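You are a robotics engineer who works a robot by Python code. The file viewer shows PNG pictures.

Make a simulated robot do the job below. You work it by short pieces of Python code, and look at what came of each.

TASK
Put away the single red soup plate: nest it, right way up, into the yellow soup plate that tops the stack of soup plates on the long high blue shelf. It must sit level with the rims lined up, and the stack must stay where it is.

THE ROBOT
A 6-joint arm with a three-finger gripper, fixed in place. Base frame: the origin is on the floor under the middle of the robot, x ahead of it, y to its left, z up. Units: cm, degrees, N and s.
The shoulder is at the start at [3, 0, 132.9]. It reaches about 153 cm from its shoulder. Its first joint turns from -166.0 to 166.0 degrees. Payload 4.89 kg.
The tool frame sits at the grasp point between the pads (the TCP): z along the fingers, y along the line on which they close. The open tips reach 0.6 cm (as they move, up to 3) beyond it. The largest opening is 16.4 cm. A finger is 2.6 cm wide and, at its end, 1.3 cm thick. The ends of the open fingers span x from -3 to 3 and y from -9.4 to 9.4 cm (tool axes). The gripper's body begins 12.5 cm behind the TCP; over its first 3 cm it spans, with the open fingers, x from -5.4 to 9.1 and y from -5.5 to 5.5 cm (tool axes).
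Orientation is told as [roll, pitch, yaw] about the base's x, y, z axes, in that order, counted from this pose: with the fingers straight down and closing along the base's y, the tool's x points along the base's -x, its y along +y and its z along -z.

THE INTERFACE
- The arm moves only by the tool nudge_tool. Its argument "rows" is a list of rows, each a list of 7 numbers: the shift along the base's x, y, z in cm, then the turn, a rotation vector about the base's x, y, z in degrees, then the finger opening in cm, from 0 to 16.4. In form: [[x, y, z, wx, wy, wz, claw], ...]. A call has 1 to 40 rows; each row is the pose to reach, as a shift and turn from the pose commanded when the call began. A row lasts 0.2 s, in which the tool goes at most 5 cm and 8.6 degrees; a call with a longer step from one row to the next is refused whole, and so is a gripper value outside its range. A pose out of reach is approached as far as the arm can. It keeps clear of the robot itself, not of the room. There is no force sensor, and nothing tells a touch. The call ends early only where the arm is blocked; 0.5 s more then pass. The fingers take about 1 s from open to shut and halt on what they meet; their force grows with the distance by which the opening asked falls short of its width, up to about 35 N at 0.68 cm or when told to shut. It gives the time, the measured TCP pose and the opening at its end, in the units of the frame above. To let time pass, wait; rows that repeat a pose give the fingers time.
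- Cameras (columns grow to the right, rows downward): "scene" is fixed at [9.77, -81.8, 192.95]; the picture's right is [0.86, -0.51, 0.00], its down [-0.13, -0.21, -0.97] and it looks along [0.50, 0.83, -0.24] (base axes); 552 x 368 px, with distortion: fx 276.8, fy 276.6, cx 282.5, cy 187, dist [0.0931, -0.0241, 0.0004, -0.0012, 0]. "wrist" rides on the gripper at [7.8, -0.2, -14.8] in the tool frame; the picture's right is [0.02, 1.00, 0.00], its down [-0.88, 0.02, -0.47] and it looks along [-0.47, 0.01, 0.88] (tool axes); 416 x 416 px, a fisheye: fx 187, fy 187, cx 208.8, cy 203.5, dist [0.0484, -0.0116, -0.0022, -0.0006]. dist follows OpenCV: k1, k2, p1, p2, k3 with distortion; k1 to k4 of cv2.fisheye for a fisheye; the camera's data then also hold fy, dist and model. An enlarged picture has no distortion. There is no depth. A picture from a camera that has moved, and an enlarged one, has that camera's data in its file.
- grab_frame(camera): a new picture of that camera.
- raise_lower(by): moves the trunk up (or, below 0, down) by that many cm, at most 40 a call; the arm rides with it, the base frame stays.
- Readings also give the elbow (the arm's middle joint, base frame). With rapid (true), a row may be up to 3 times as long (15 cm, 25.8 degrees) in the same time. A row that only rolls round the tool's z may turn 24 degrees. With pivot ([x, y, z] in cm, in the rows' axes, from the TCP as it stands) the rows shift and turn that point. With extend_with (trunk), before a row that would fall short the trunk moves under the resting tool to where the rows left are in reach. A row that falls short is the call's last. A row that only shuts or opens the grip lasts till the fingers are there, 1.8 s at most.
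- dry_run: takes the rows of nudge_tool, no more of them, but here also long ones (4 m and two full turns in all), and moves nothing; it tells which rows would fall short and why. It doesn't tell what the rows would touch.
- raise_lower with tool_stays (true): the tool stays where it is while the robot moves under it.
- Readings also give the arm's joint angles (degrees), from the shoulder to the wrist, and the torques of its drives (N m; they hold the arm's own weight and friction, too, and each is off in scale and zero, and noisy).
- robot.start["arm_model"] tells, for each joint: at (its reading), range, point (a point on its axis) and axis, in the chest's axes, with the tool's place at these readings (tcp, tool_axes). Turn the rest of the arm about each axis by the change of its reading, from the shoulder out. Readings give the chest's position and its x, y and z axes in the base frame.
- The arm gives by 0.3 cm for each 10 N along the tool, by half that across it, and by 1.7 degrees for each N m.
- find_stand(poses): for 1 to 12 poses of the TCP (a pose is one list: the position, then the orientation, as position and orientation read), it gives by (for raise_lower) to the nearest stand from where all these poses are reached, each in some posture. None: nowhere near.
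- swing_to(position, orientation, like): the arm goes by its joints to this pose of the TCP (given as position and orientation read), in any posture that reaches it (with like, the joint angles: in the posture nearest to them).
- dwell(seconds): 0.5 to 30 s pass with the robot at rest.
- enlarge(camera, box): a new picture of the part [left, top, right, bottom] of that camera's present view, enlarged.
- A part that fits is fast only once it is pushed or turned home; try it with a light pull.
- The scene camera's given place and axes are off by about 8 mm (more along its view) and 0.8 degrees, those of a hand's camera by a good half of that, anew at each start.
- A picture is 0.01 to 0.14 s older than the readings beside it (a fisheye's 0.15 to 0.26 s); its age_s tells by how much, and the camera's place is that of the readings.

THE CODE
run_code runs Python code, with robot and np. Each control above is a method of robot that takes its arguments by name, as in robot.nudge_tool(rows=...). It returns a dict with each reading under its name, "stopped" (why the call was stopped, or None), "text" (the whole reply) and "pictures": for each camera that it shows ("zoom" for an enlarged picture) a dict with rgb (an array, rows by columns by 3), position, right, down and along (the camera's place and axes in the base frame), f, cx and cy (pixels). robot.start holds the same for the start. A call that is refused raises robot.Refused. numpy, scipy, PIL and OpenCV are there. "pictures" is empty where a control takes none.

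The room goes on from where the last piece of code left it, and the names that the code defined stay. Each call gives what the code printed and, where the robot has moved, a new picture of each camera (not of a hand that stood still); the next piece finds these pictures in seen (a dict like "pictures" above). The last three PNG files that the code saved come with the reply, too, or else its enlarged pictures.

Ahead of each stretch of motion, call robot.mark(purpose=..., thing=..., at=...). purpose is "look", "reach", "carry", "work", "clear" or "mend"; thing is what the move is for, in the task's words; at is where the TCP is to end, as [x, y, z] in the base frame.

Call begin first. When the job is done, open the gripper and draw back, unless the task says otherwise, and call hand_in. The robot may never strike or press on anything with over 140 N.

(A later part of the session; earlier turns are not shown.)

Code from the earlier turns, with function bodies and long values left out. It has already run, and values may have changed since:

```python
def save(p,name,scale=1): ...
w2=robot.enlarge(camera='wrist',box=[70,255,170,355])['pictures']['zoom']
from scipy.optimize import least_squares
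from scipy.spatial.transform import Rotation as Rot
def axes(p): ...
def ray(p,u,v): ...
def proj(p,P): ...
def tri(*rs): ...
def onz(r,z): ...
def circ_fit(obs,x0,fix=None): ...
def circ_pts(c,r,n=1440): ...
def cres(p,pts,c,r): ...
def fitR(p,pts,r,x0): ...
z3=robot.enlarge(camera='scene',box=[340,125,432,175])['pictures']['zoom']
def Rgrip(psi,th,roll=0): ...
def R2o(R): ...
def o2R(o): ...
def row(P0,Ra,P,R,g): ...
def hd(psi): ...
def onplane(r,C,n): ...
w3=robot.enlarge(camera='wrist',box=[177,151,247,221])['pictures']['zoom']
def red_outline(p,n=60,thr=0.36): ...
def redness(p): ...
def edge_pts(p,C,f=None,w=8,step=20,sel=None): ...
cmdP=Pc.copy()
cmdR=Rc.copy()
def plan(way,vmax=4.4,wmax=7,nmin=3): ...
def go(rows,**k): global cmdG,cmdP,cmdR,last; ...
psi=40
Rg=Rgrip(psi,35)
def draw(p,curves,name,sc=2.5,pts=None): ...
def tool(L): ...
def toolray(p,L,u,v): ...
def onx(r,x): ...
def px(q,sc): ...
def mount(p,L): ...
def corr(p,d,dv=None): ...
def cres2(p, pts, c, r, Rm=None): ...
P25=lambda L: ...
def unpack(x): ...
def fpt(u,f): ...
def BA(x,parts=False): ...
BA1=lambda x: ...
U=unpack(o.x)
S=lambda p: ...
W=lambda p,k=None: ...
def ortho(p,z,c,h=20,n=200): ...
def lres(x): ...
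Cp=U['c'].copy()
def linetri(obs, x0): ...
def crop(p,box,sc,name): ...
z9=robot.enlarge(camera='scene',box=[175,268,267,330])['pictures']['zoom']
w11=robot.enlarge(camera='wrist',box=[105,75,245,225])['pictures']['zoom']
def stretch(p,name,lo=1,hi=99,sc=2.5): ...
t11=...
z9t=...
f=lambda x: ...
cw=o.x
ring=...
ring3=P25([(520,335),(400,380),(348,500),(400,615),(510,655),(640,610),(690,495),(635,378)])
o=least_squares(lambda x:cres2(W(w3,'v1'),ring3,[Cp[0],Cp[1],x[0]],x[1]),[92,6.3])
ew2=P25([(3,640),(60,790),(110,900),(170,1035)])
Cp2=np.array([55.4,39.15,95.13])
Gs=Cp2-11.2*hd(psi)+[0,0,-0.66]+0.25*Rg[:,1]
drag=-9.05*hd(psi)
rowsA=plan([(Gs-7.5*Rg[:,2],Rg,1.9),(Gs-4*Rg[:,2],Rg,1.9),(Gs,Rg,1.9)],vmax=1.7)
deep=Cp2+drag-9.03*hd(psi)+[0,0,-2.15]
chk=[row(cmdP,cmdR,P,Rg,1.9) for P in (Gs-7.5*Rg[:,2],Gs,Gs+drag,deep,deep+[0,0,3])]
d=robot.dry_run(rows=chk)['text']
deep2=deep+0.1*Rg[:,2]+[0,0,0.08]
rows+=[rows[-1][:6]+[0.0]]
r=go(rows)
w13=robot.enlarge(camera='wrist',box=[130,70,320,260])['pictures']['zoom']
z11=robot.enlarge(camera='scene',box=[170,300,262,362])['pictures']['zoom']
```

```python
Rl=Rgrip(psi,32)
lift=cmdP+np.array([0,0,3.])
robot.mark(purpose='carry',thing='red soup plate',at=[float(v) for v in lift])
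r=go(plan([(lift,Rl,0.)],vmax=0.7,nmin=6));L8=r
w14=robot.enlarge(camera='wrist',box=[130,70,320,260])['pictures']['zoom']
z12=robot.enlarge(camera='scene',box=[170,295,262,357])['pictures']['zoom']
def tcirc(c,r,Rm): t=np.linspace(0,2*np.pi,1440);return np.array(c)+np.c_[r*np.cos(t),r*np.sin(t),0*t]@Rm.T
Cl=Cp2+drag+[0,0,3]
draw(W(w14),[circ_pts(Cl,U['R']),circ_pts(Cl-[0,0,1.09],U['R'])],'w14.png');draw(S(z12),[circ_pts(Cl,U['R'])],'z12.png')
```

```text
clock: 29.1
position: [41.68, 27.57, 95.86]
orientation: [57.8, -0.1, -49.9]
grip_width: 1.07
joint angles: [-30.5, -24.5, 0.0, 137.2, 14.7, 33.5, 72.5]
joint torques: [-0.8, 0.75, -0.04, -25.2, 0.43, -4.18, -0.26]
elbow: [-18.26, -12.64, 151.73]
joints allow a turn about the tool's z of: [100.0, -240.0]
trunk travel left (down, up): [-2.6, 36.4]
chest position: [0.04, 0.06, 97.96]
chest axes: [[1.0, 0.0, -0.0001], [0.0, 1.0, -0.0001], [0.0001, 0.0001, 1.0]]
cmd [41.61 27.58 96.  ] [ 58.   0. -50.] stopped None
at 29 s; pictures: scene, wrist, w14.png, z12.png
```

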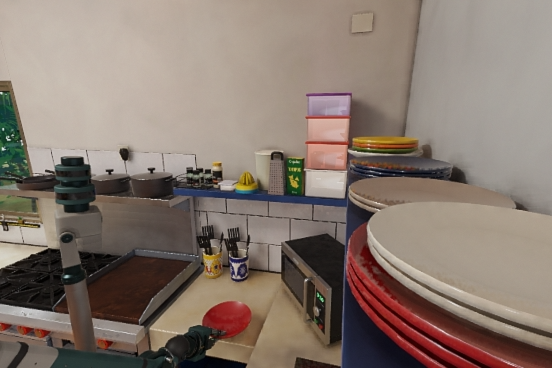

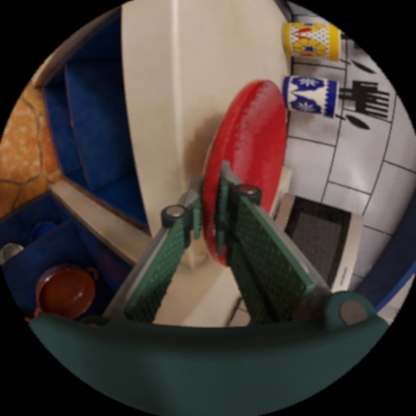

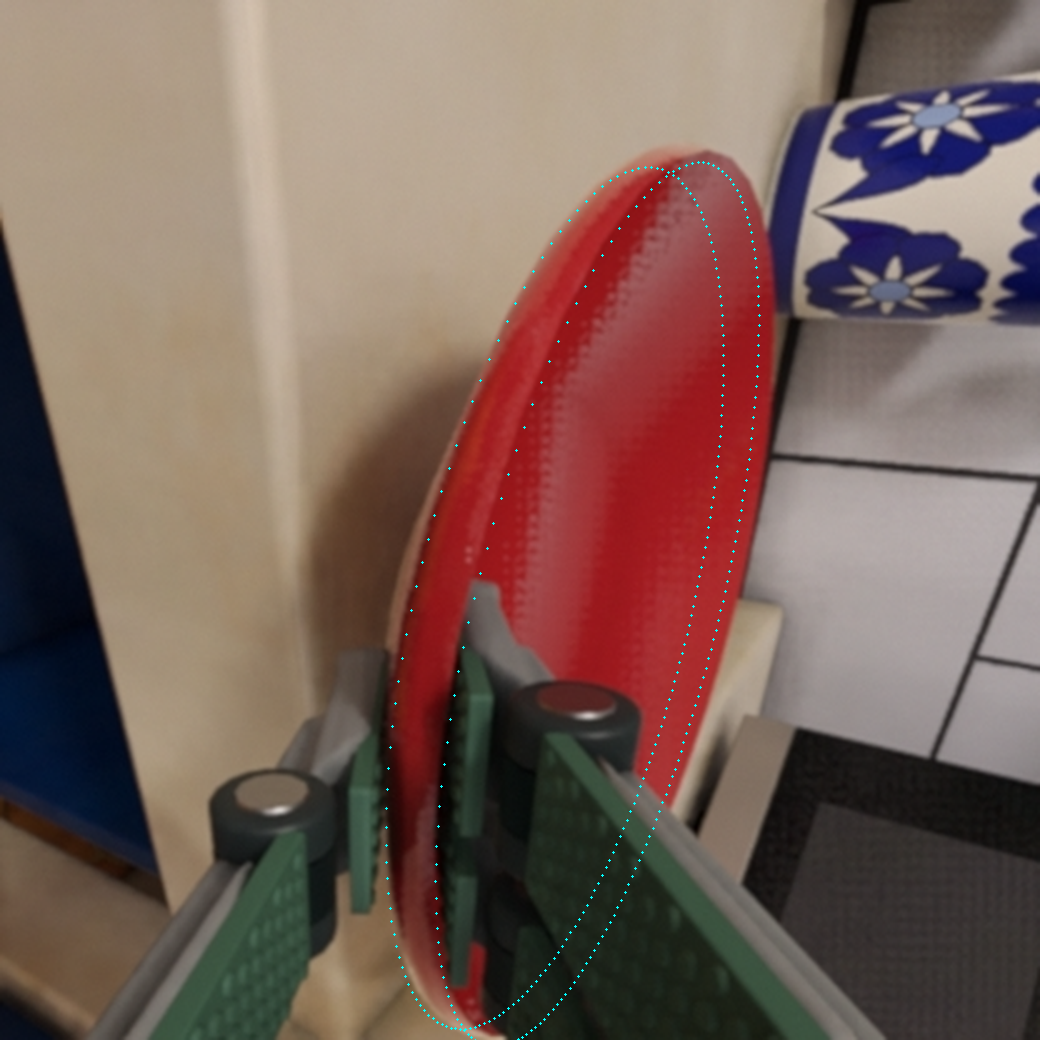

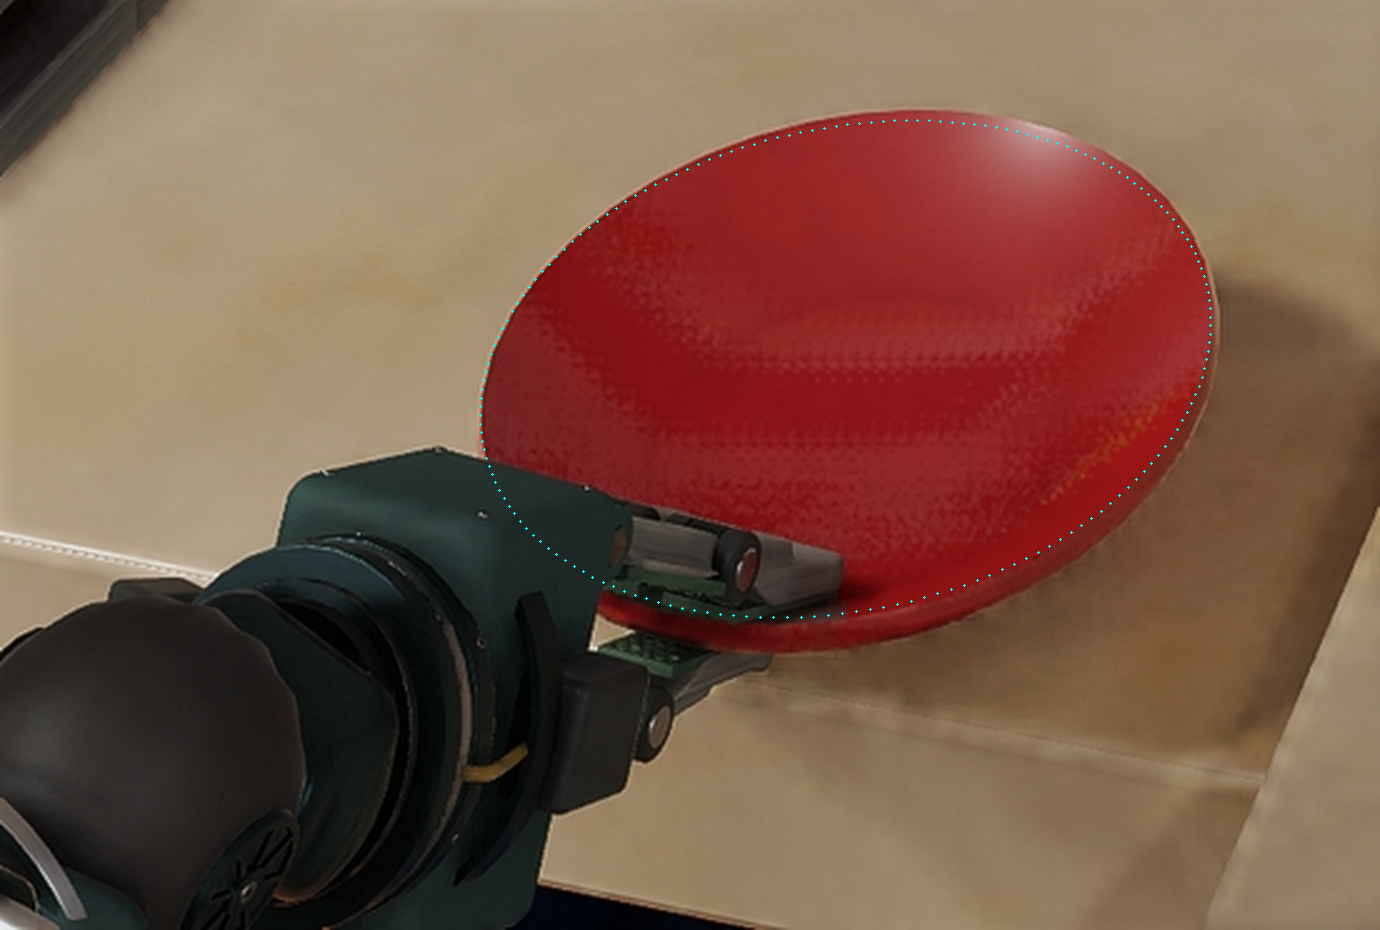

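```python
r=robot.dwell(seconds=2);print(r['text'])
w15=robot.enlarge(camera='wrist',box=[130,70,320,260])['pictures']['zoom']
def far_edge(p,rowsel=(110,140,170,200,230)):
    f=redness(p);out=[]
    for v in rowsel:
        seg=f[v,255:335];g=-np.gradient(seg);j=g.argmax();w=g[j-2:j+3];out.append(255+(w*np.arange(j-2,j+3)).sum()/w.sum())
    return np.array(out)
def top_edge(p,cols=(265,275,285)):
    f=redness(p);out=[]
    for u in cols:
        seg=f[45:80,u];g=np.gradient(seg);j=g.argmax();w=g[j-2:j+3];out.append(45+(w*np.arange(j-2,j+3)).sum()/w.sum())
    return np.array(out)
for p in (w13,w14,w15): print(far_edge(p),top_edge(p),p['f'])
```

```text
clock: 31.1
position: [41.67, 27.54, 95.88]
orientation: [58.0, -0.1, -50.0]
grip_width: 1.07
joint angles: [-30.5, -24.4, 0.0, 137.4, 14.8, 33.2, 72.3]
joint torques: [-0.05, 0.06, -0.02, -24.0, 0.51, -4.36, -0.23]
elbow: [-18.09, -12.55, 151.91]
trunk travel left (down, up): [-2.6, 36.4]
chest position: [0.04, 0.06, 97.96]
chest axes: [[1.0, 0.0, -0.0001], [0.0, 1.0, -0.0001], [0.0001, 0.0001, 1.0]]
[309.81 310.14 308.   303.89 298.  ] [67.69 60.83 59.92] 310.1
[308.99 309.03 307.17 302.97 297.01] [64.08 58.96 60.19] 310.1
[308.73 309.1  306.24 302.06 296.18] [58.24 57.11 60.19] 310.1
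at 31 s; pictures: scene, wrist, 078_zoom.png
```

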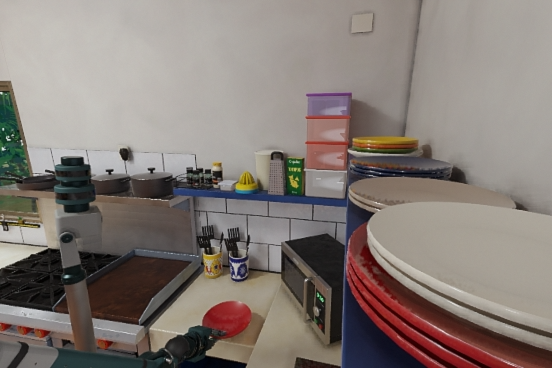

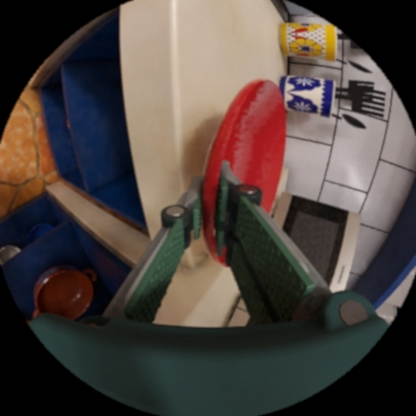

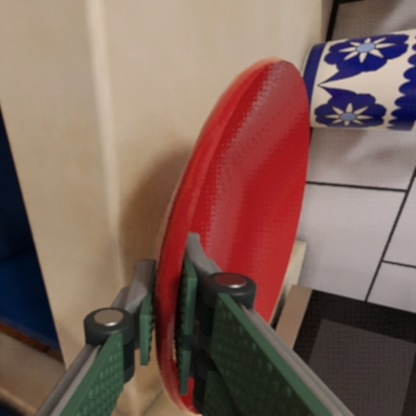

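```python
robot.mark(purpose='carry',thing='red soup plate',at=[float(v) for v in cmdP+[0,0,35]])
r=robot.raise_lower(by=35);print(r['text']);L9=r
cmdP=cmdP+[0,0,r['chest position'][2]-97.96]
print(cmdP)
w16=robot.enlarge(camera='wrist',box=[130,70,320,260])['pictures']['zoom']
print(far_edge(w16),top_edge(w16))
yt=P25([(203,280),(260,268),(400,261),(550,259),(700,261),(850,266),(1000,276),(1120,290),(1178,303),(300,304),(450,316),(600,323),(750,328),(900,330),(1050,326),(1140,318)])
o=least_squares(lambda x:cres2(S(z3),yt,x,U['R']),[98,-10,185]);print(o.x,o.fun);Cy=o.x
yw=(np.array([(450,278),(500,283),(550,302),(585,330),(603,365)])+.5)/2-.5
o=least_squares(lambda x:np.r_[cres2(S(z3),yt,x,U['R']),cres2(W(w2,'v0'),yw,x-[0,0,.5],U['R']+.2)],[98,-10,185]);print(o.x,o.fun)
draw(S(z3),[circ_pts(Cy,U['R'])],'z3.png');save(w16,'w16.png',2)
```

```text
clock: 36.3
position: [41.64, 27.65, 130.87]
orientation: [58.1, -0.1, -49.9]
grip_width: 1.07
joint angles: [-30.6, -25.5, 0.0, 136.0, 14.7, 33.1, 72.5]
joint torques: [-0.16, 0.45, 0.05, -24.76, 0.42, -4.4, -0.17]
elbow: [-18.95, -13.02, 186.16]
trunk travel left (down, up): [-37.6, 1.4]
chest position: [0.05, -0.01, 132.47]
chest axes: [[1.0, 0.0, -0.0001], [0.0, 1.0, -0.0001], [0.0001, 0.0001, 1.0]]
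[ 41.61  27.58 130.51]
[308.04 308.75 306.21 302.08 296.13] [57.91 57.01 59.88]
[100.11  -8.21 184.57] [ 0.03 -0.08 -0.24  0.04  0.18  0.39  0.12 -0.41  0.02  0.03 -0.22 -0.39 -0.03  0.43  0.28 -0.11]
[ 99.5   -8.84 184.63] [ 0.31 -0.11 -0.32 -0.08  0.03  0.19 -0.17 -0.9  -1.51  0.09 -0.2  -0.42 -0.09  0.31  0.03 -0.62 -2.02 -0.45 -0.44 -1.53 -0.54]
at 36 s; pictures: scene, wrist, z3.png, w16.png
```

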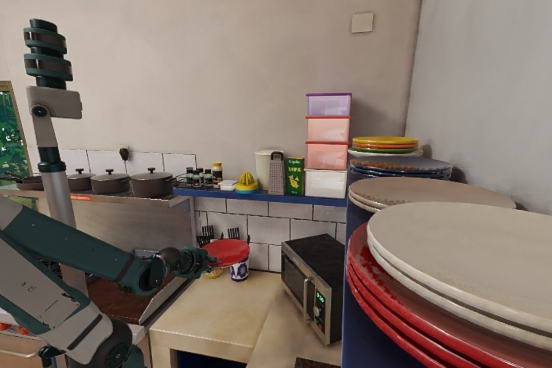

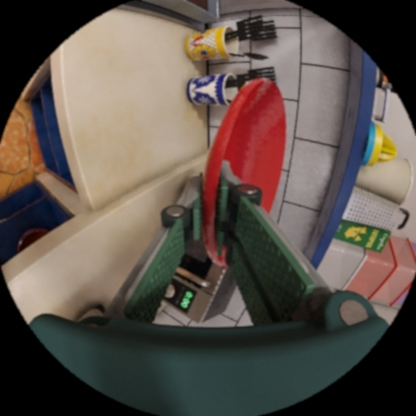

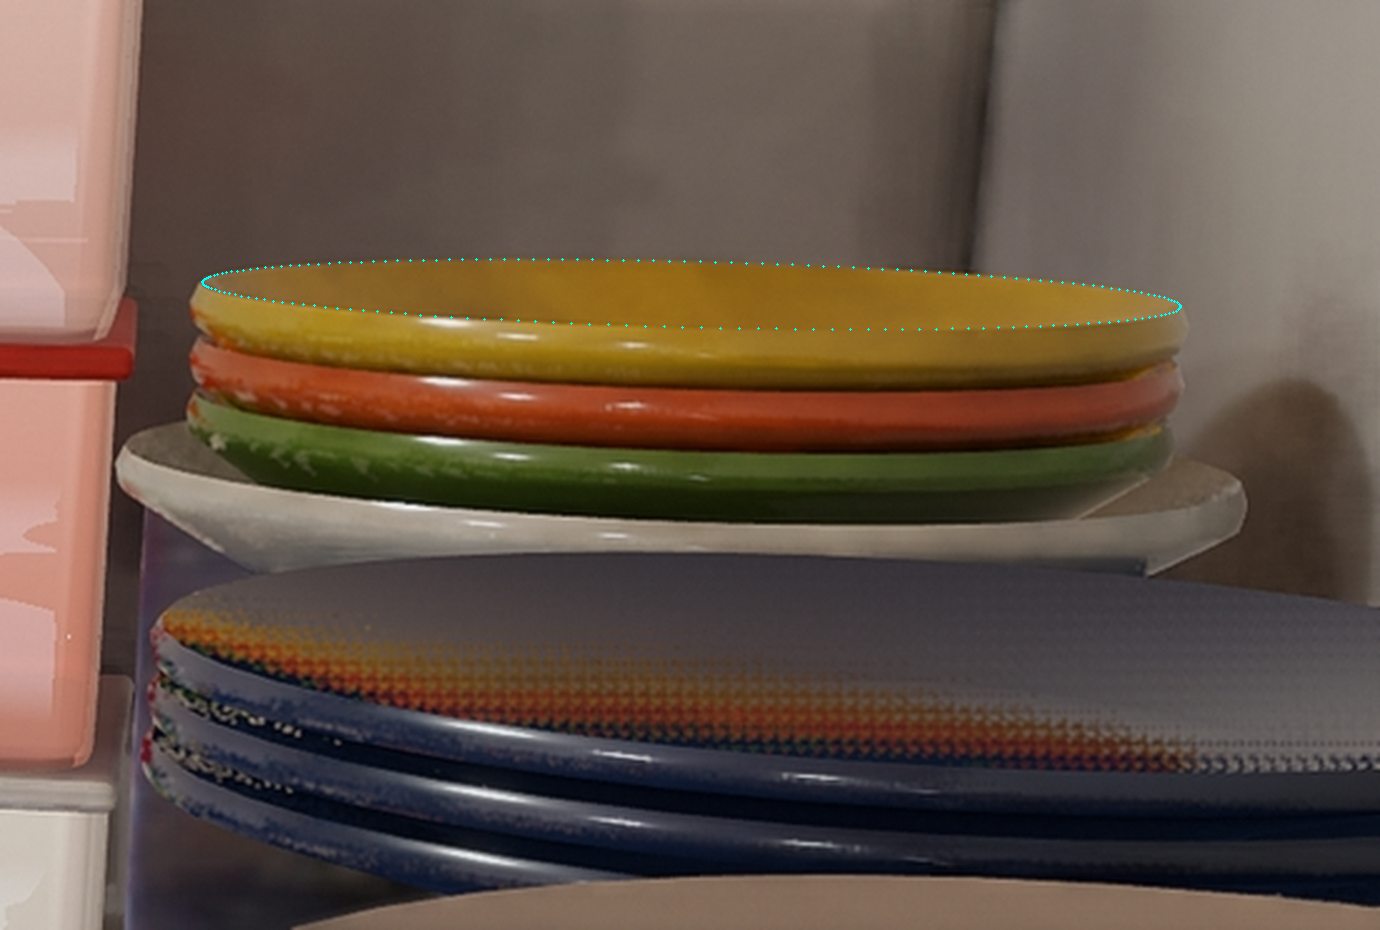

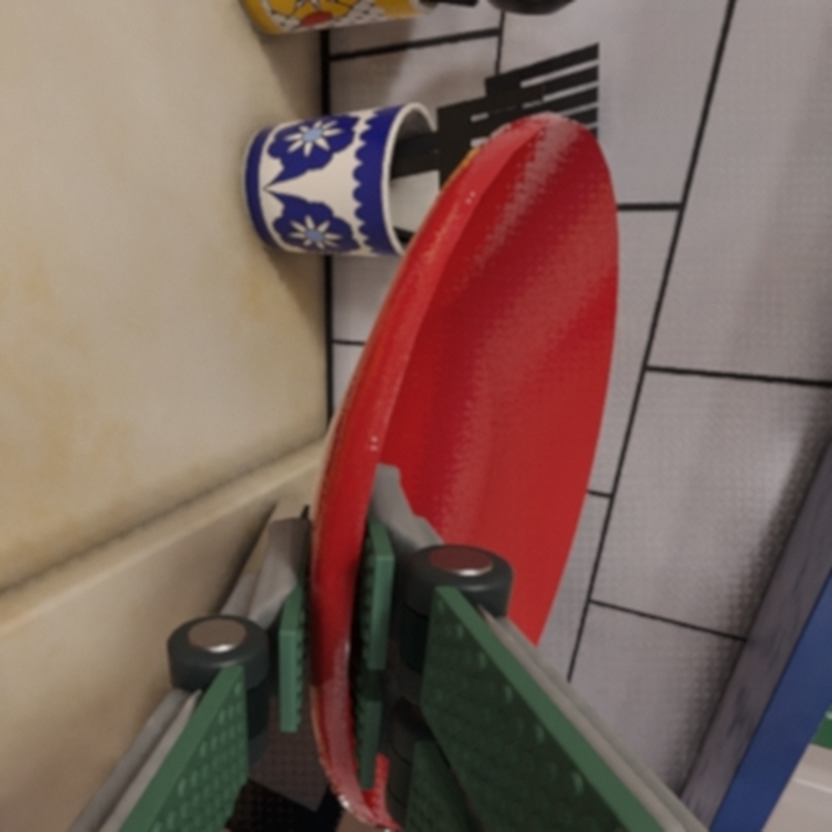

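```python
cmdP=np.array([41.61,27.58,131.0])
def ab(a,b,z): return a*hd(45.5)+b*hd(-44.5)+[0,0,z]
Cy=np.array([99.6,-8.7,184.6]);psi2=-45
hov=Cy-9.6*hd(psi2)+[0,0,9.0]
way=[(ab(54,22,172),Rgrip(0,34),0.),(ab(60,40,192.5),Rgrip(-33,36),0.),(hov,Rgrip(psi2,38),0.)]
rows=plan(way,vmax=3.4,wmax=4.5);print(len(rows),np.abs(np.diff(np.array(rows)[:,:3],axis=0)).max())
# clearance of the held plate and hand along the way
cin=Rg.T@(9.05*hd(40)+[0,0,2.15]);Rin=Rg.T
for rw in rows[::2]+rows[-1:]:
    P=cmdP+rw[:3];R=Rot.from_rotvec(rw[3:6],degrees=True).as_matrix()@cmdR;c=P+R@cin;n=R@Rin@[0,0,1]
    print(np.array([c@hd(45.5)+11.7,c@hd(-44.5)+11.7,c[2]-5.8,np.degrees(np.arccos(n[2]))]))
print(robot.dry_run(rows=rows)['text'])
```

```text
35 3.2379340441803084
[ 69.44  22.99 128.38   2.98]
[ 69.65  23.88 132.76   2.82]
[ 70.01  25.64 139.14   2.56]
[ 70.42  27.86 145.27   2.29]
[ 70.85  30.44 151.17   2.01]
[ 71.26  33.29 156.83   1.71]
[ 71.63  36.33 162.25   1.39]
[ 71.96  39.46 167.44   1.07]
[ 72.23  42.94 172.78   0.72]
[ 72.48  47.23 178.58   0.29]
[ 72.75  52.   183.85   0.19]
[ 73.11  56.94 187.55   0.66]
[ 73.67  61.9  188.79   1.11]
[ 74.14  67.28 189.12   1.56]
[ 74.48  73.24 189.35   1.99]
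[ 74.8   79.7  189.47   2.44]
[ 75.15  86.01 189.49   2.85]
[ 75.31  88.39 189.47   3.  ]
[ 75.31  88.39 189.47   3.  ]
every row is in reach
at 36 s; pictures: scene, wrist
```

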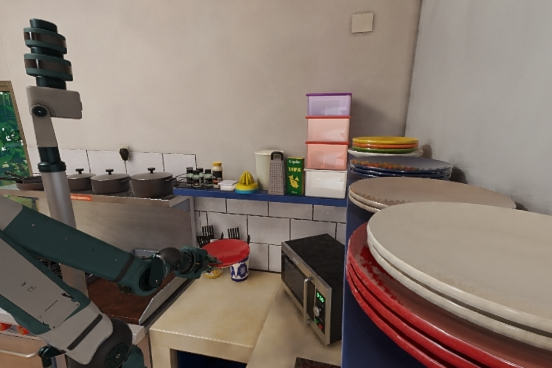

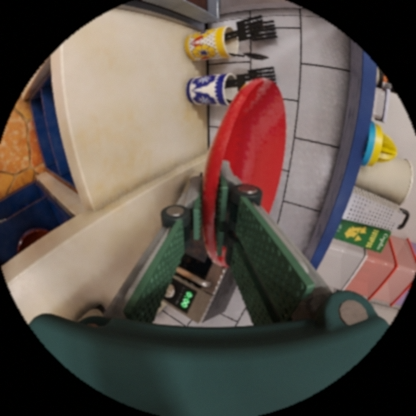

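```python
robot.mark(purpose='carry',thing='red soup plate',at=[float(v) for v in hov])
r=go(rows);L10=r
W6=robot.grab_frame(camera='wrist')['pictures']['wrist']
w17=robot.enlarge(camera='wrist',box=[130,70,320,260])['pictures']['zoom']
print(far_edge(w17),top_edge(w17))
w18=robot.enlarge(camera='wrist',box=[80,60,300,280])['pictures']['zoom']
z13=robot.enlarge(camera='scene',box=[325,98,427,166])['pictures']['zoom']
draw(W(w18),[circ_pts(Cy,U['R'])],'w18.png');save(z13,'z13.png',2.5)
```

```text
clock: 43.8
position: [92.96, -2.02, 193.46]
orientation: [51.4, 0.9, -134.8]
grip_width: 1.07
joint angles: [-11.0, 14.1, 0.0, 66.6, -45.8, 63.5, 157.7]
joint torques: [-0.37, -38.02, 0.06, -29.4, -3.35, -1.8, -0.24]
elbow: [17.16, 2.81, 190.21]
joints allow a turn about the tool's z of: [10.0, -330.0]
trunk travel left (down, up): [-37.6, 1.4]
chest position: [0.04, 0.08, 132.92]
chest axes: [[1.0, 0.0, -0.0001], [0.0, 1.0, 0.0], [0.0001, 0.0, 1.0]]
cmd [ 92.81  -1.91 193.6 ] [  52.    0. -135.] stopped None
[307.95 308.18 306.09 301.99 296.09] [67.97 61.86 60.03]
at 44 s; pictures: scene, wrist, w18.png, z13.png
```

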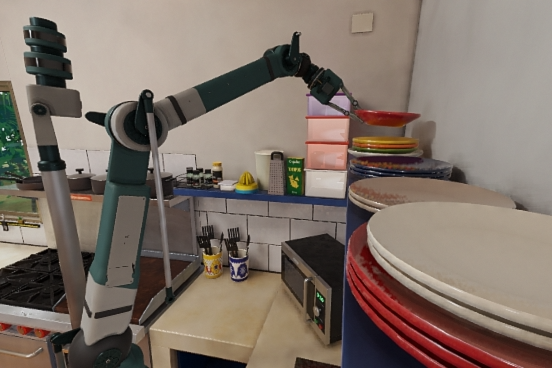

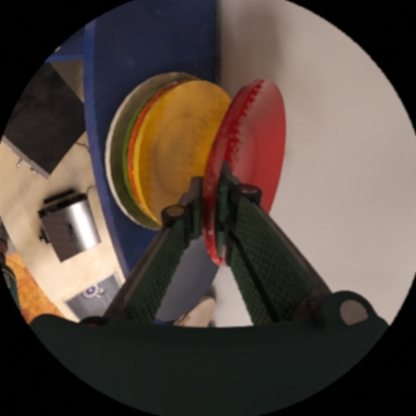

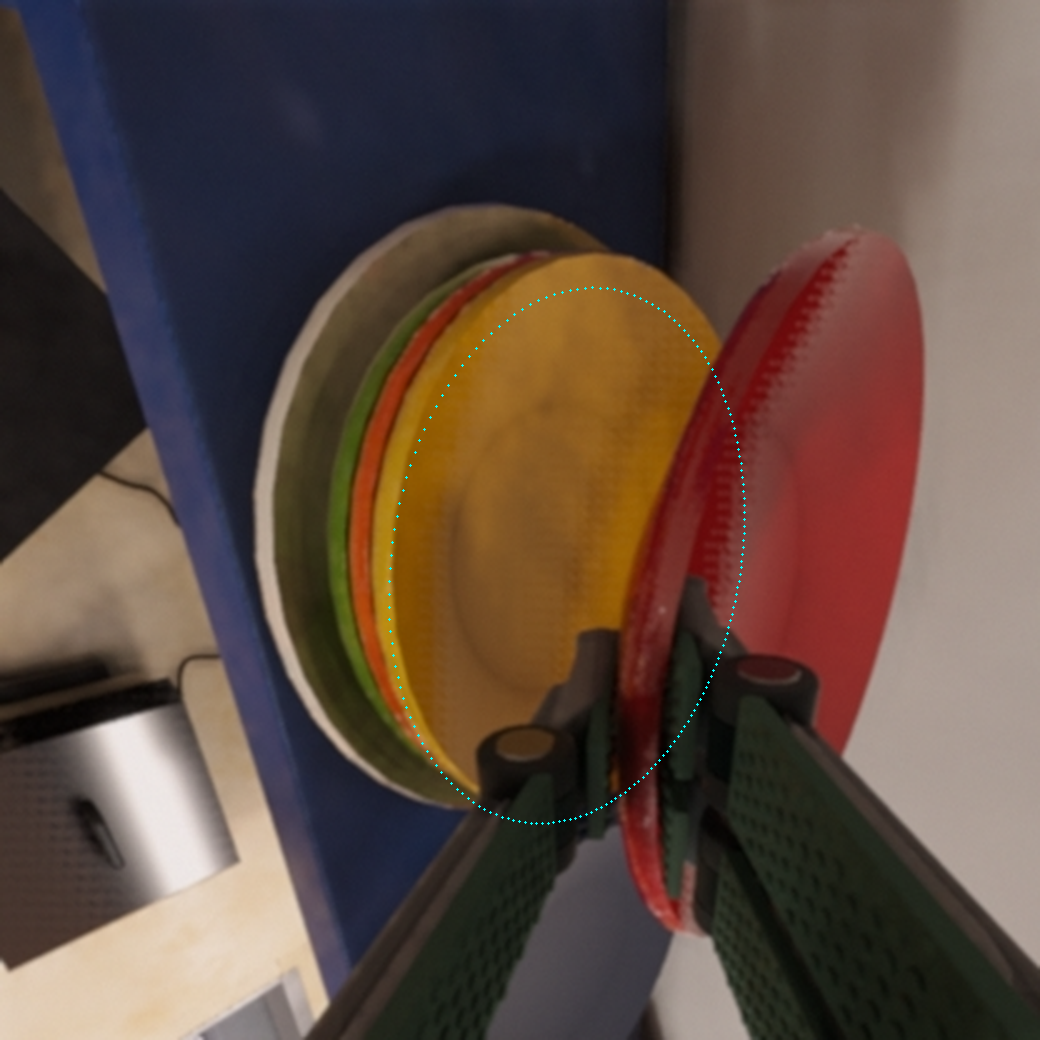

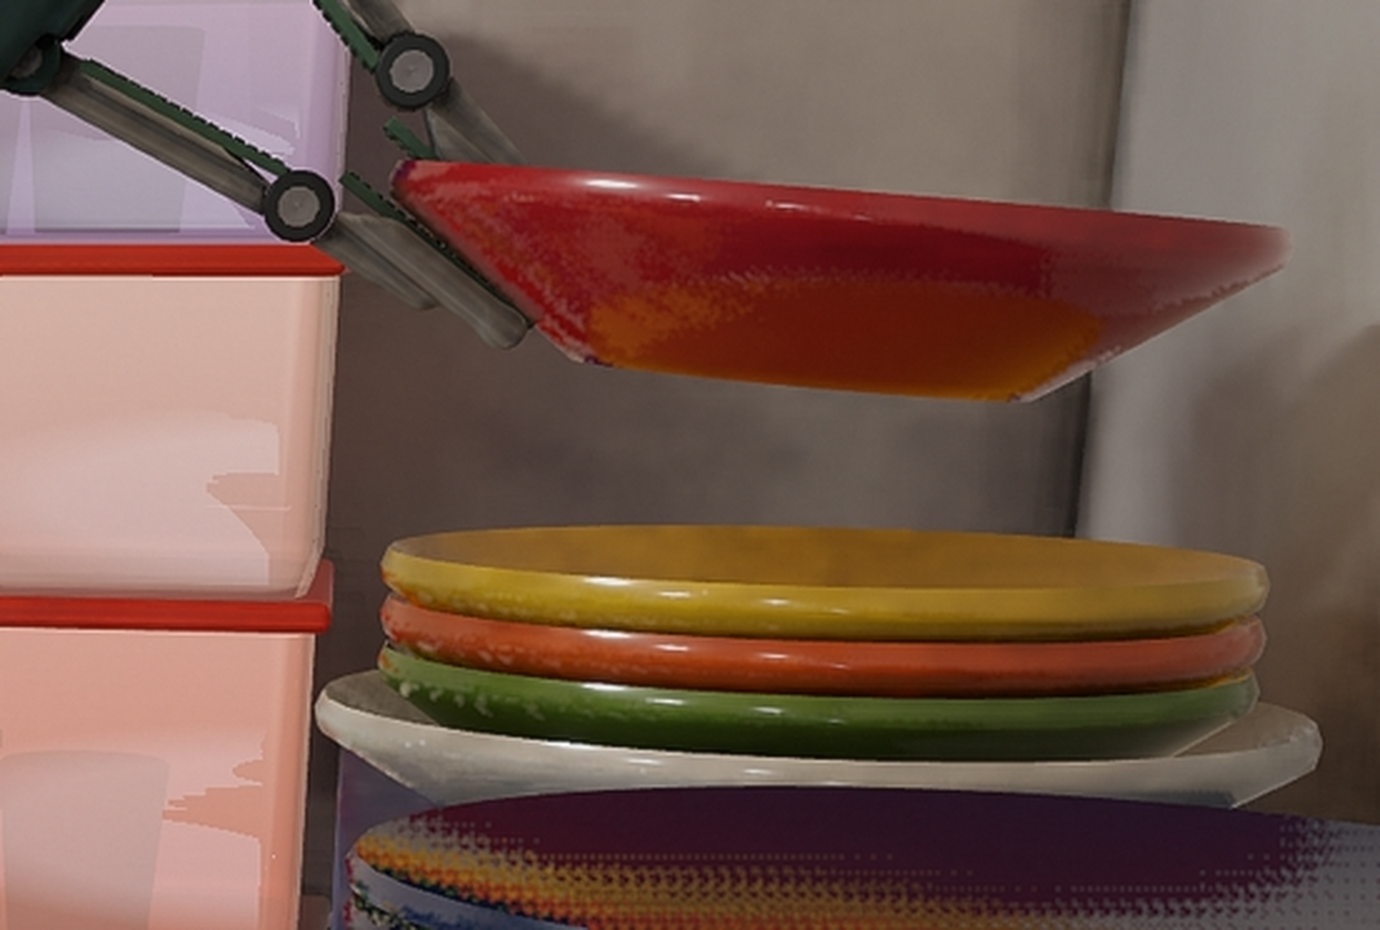

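```python
w19=robot.enlarge(camera='wrist',box=[100,65,250,235])['pictures']['zoom']
w20=robot.enlarge(camera='wrist',box=[170,65,310,275])['pictures']['zoom']
z14=robot.enlarge(camera='scene',box=[338,92,430,153])['pictures']['zoom']
def bright(p,g=1.5):
    q=dict(p);q['rgb']=(255*(p['rgb']/255.)**(1/g)).astype(np.uint8);return q
save(bright(w19),'w19.png',2.5);save(bright(w20),'w20.png',2.5);save(bright(z14,1.3),'z14.png',2.5)
```

```text
at 44 s; pictures: w19.png, w20.png, z14.png
```

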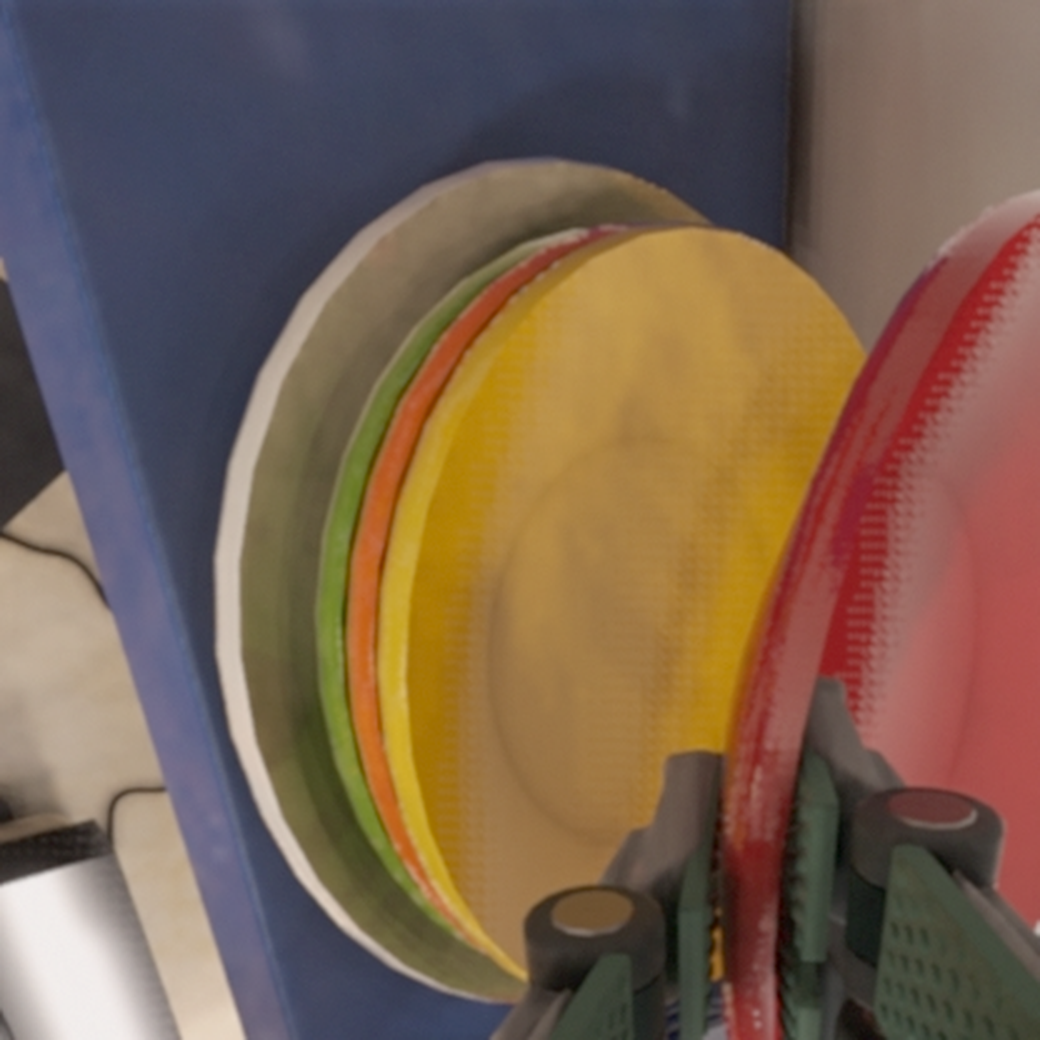

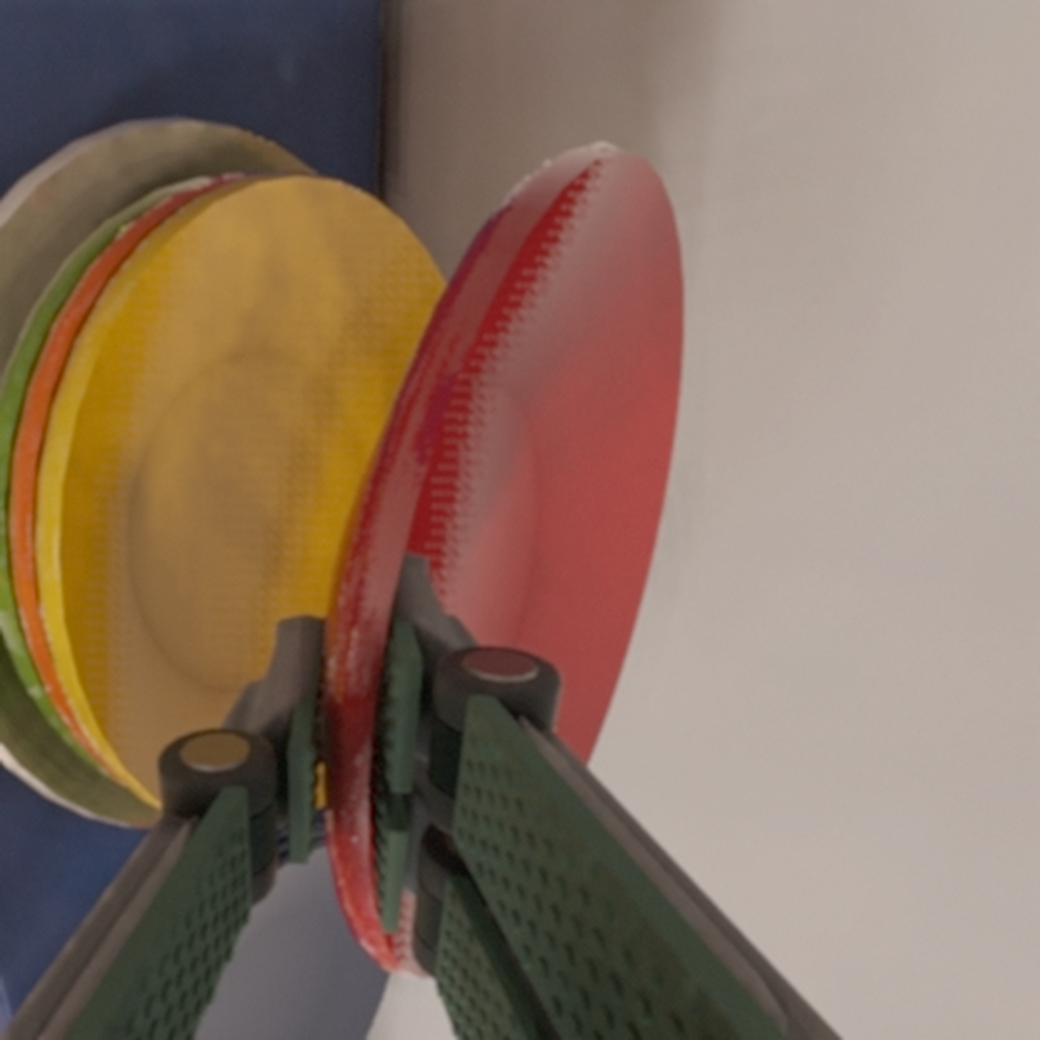

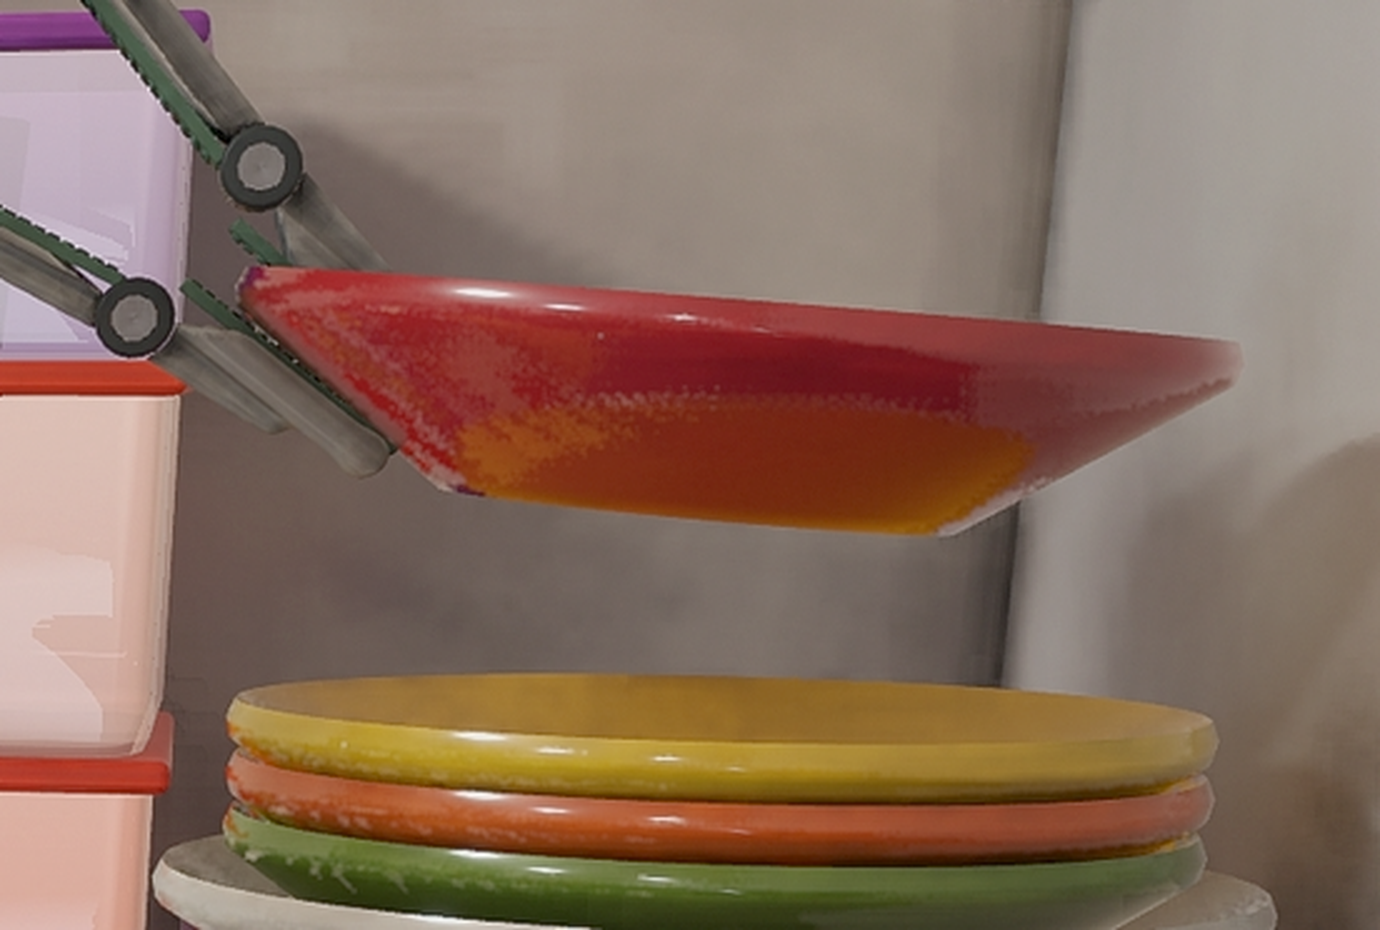

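```python
yw19=P25([(690,227),(745,235),(790,262),(830,305),(862,350),(620,243),(545,297),(480,375),(437,465),(413,570),(408,680),(418,780),(447,875),(490,945)])
yring=P25([(650,437),(570,467),(515,550),(494,650),(505,745),(550,815),(600,838)])
rw20=P25([(630,152),(660,178),(678,230),(684,300),(680,390),(666,500),(643,600),(615,690),(590,757),(560,185),(510,262),(465,365),(425,480),(378,720),(374,800),(380,880)])
yz14=P25([(240,697),(300,684),(450,675),(600,673),(800,677),(1000,689),(1150,704),(1208,718),(340,719),(480,730),(650,739),(800,743),(950,744),(1100,739),(1180,731)])
rz14=P25([(249,266),(380,271),(500,277),(650,287),(800,299),(950,313),(1100,328),(1200,339),(1236,344)])
fwd=hd(psi2);left=hd(psi2+90);up=np.array([0,0,1.])
def Rtilt(a,b): return Rot.from_rotvec(a*left+b*fwd,degrees=True).as_matrix()   # a>0: far side down
def F(x,parts=False):
    cy=x[0:3];cr=x[3:6];Rm=Rtilt(*x[6:8]);ds=U['ds']+x[8:14];dw=U['dw']+x[14:20];R=x[20]
    sc=corr(z14,ds)
    r=dict(yw=cres2(corr(w19,dw),yw19,cy,R)/.7,yr=cres2(corr(w19,dw),yring,cy-[0,0,3.5],6.73)/2,rw=cres2(corr(w20,dw),rw20,cr,R,Rm)/.7,
      yz=cres2(sc,yz14,cy,R)/.5,rz=cres2(sc,rz14,cr,R,Rm)/.7,ps=x[8:14]/[.5,.5,.8,.3,.3,.25],pw=x[14:20]/[.2,.2,.2,.3,.3,.3],pR=np.array([(R-11.49)/.06]))
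    return r if parts else np.concatenate(list(r.values()))
x0=np.r_[Cy+1.3*left,cmdP+cmdR@cin,4,0,np.zeros(12),11.49]
o=least_squares(F,x0,loss='soft_l1');X=o.x;print(X)
for k,v in F(X,True).items():print(k,v)
cy=X[:3];cr=X[3:6];B=np.array([fwd,left,up]);print('red - yellow (fwd,left,up)',B@(cr-cy),'tilt',X[6:8])
print('TCP - yellow',B@(np.array(L10['position'])-cy),B@(cmdP-cy))
ds2=U['ds']+X[8:14];dw2=U['dw']+X[14:20]
S2=lambda p:corr(p,ds2);W2c=lambda p:corr(p,dw2)
Rm=Rtilt(*X[6:8])
for nm,q,off in [('crestN',(249,266),0),('outN',(236,290),0),('underN',(243,308),0),('footN',(444,489),0),('footF',(943,537),0),('underF',(1234,383),0),('outF',(1244,360),0),('tip pad',(398,447),-1.3),('tip back',(362,477),-1.3),('tip back2',(345,468),-1.3),('rib end',(275,434),-.7),('rib0',(160,357),-.7),('knuckle',(135,317),-1.4),('kn bottom',(135,357),-1.4),('pad base',(190,279),-1.3),('up pad base',(229,232),-3)]:
    Xp=onplane(ray(S2(z14),*px(q,2.5)),cr+off*left,left);print(nm,(B@Rm.T@(Xp-cr))[[0,2]],'tool',o2R(L10['orientation']).T@(Xp-L10['position']))
```

```text
[100.32  -8.07 185.03  99.63  -8.15 194.84   4.91   0.29  -0.06  -0.42  -0.47   0.    -0.03   0.01  -0.04  -0.03   0.02   0.03   0.14   0.09  11.53]
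yw [ 0.23  1.02 -0.32 -1.75 -0.14 -0.07 -0.99  1.22  1.86  0.23 -1.51 -0.92  0.47  1.85]
yr [-0.02 -0.21 -0.78 -0.84 -0.3  -0.32 -0.68]
rw [-1.62 -0.23  0.93  0.87  0.54  0.98  0.08 -1.27 -2.14  0.76  0.27 -0.55  0.39  0.28 -0.35 -1.75]
yz [-0.28 -1.23  0.04  0.9   1.11 -0.22 -0.28  0.21 -0.07 -0.68 -0.1   0.14  0.64  0.27 -0.14]
rz [-0.95  0.86 -0.22 -0.81 -0.77 -0.08  0.5   0.6   0.12]
ps [-0.11 -0.85 -0.59  0.   -0.09  0.04]
pw [-0.22 -0.16  0.12  0.11  0.45  0.29]
pR [0.59]
red - yellow (fwd,left,up) [-0.43 -0.54  9.81] tilt [4.91 0.29]
TCP - yellow [-9.48 -0.92  8.43] [-9.67 -0.95  8.57]
crestN [-11.55  -0.02] tool [ 0.42  0.29 -3.38]
outN [-11.78  -0.63] tool [ 0.42 -0.34 -3.24]
underN [-11.55  -1.05] tool [ 0.41 -0.56 -2.81]
footN [-5.98 -5.03] tool [ 0.32 -0.78  4.03]
footF [ 6.   -5.08] tool [ 0.26  5.83 14.02]
underF [11.89 -0.85] tool [ 0.3  12.61 16.58]
outF [12.  -0.3] tool [ 0.31 13.13 16.37]
tip pad [-7.3  -4.08] tool [-0.96 -0.72  2.39]
tip back [-8.06 -4.89] tool [-0.97 -1.8   2.21]
tip back2 [-8.5  -4.71] tool [-0.96 -1.9   1.74]
rib end [-10.31  -4.05] tool [-0.34 -2.36 -0.13]
rib0 [-13.41  -2.42] tool [-0.3  -2.72 -3.61]
knuckle [-14.15  -1.5 ] tool [-0.99 -2.37 -4.74]
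kn bottom [-14.01  -2.47] tool [-1.   -3.09 -4.09]
pad base [-12.94  -0.47] tool [-0.88 -0.84 -4.3 ]
up pad base [-12.15   0.68] tool [-2.56  0.57 -4.3 ]
at 44 s; pictures: none, as the robot has not moved
```

```python
crc=cr+0.1*fwd
def place_pose(cr_now,tilt_now,e,l,h,alpha):
    dR=Rtilt(alpha,0)@Rtilt(*tilt_now).T
    tgt=cy+e*fwd+l*left+h*up
    return tgt+dR@(cmdP-cr_now),dR@cmdR
Pp,Rp=place_pose(crc,X[6:8],0.2,0,3.6,7.5)
print(Pp,R2o(Rp))
chk=[row(cmdP,cmdR,P,Rp,0.) for P in (Pp,Pp-[0,0,1.2],Pp-12*Rp[:,2])]
d=robot.dry_run(rows=chk)['text'];print(d)
if d.startswith('every'):
    robot.mark(purpose='carry',thing='red soup plate',at=[float(v) for v in Pp-[0,0,1.0]])
    r=go(plan([(Pp,Rp,0.)],vmax=1.1,nmin=7));L11=r
    w21=robot.enlarge(camera='wrist',box=[120,60,310,280])['pictures']['zoom']
    z15=robot.enlarge(camera='scene',box=[338,105,430,166])['pictures']['zoom']
    cexp=cy+0.2*fwd+3.6*up
    draw(W2c(bright(w21)),[circ_pts(cy,11.53),tcirc(cexp,11.53,Rtilt(7.5,0))],'w21.png');save(bright(z15,1.3),'z15.png',2.5)
```

```text
[ 93.53  -1.88 187.81] [  49.41   -0.29 -134.97]
every row is in reach
clock: 46.0
position: [93.61, -1.84, 187.73]
orientation: [49.5, -0.2, -134.9]
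grip_width: 1.07
joint angles: [-10.8, 13.4, 0.0, 72.4, -44.0, 64.7, 155.9]
joint torques: [0.13, -39.65, -0.04, -30.78, -3.53, -1.53, -0.24]
elbow: [16.45, 2.47, 190.26]
joints allow a turn about the tool's z of: [10.0, -320.0]
trunk travel left (down, up): [-37.6, 1.4]
chest position: [0.07, 0.08, 132.92]
chest axes: [[1.0, 0.0, -0.0003], [0.0, 1.0, 0.0001], [0.0003, -0.0001, 1.0]]
cmd [ 93.53  -1.88 187.81] [  49.41   -0.29 -134.97] stopped None
at 46 s; pictures: scene, wrist, w21.png, z15.png
```

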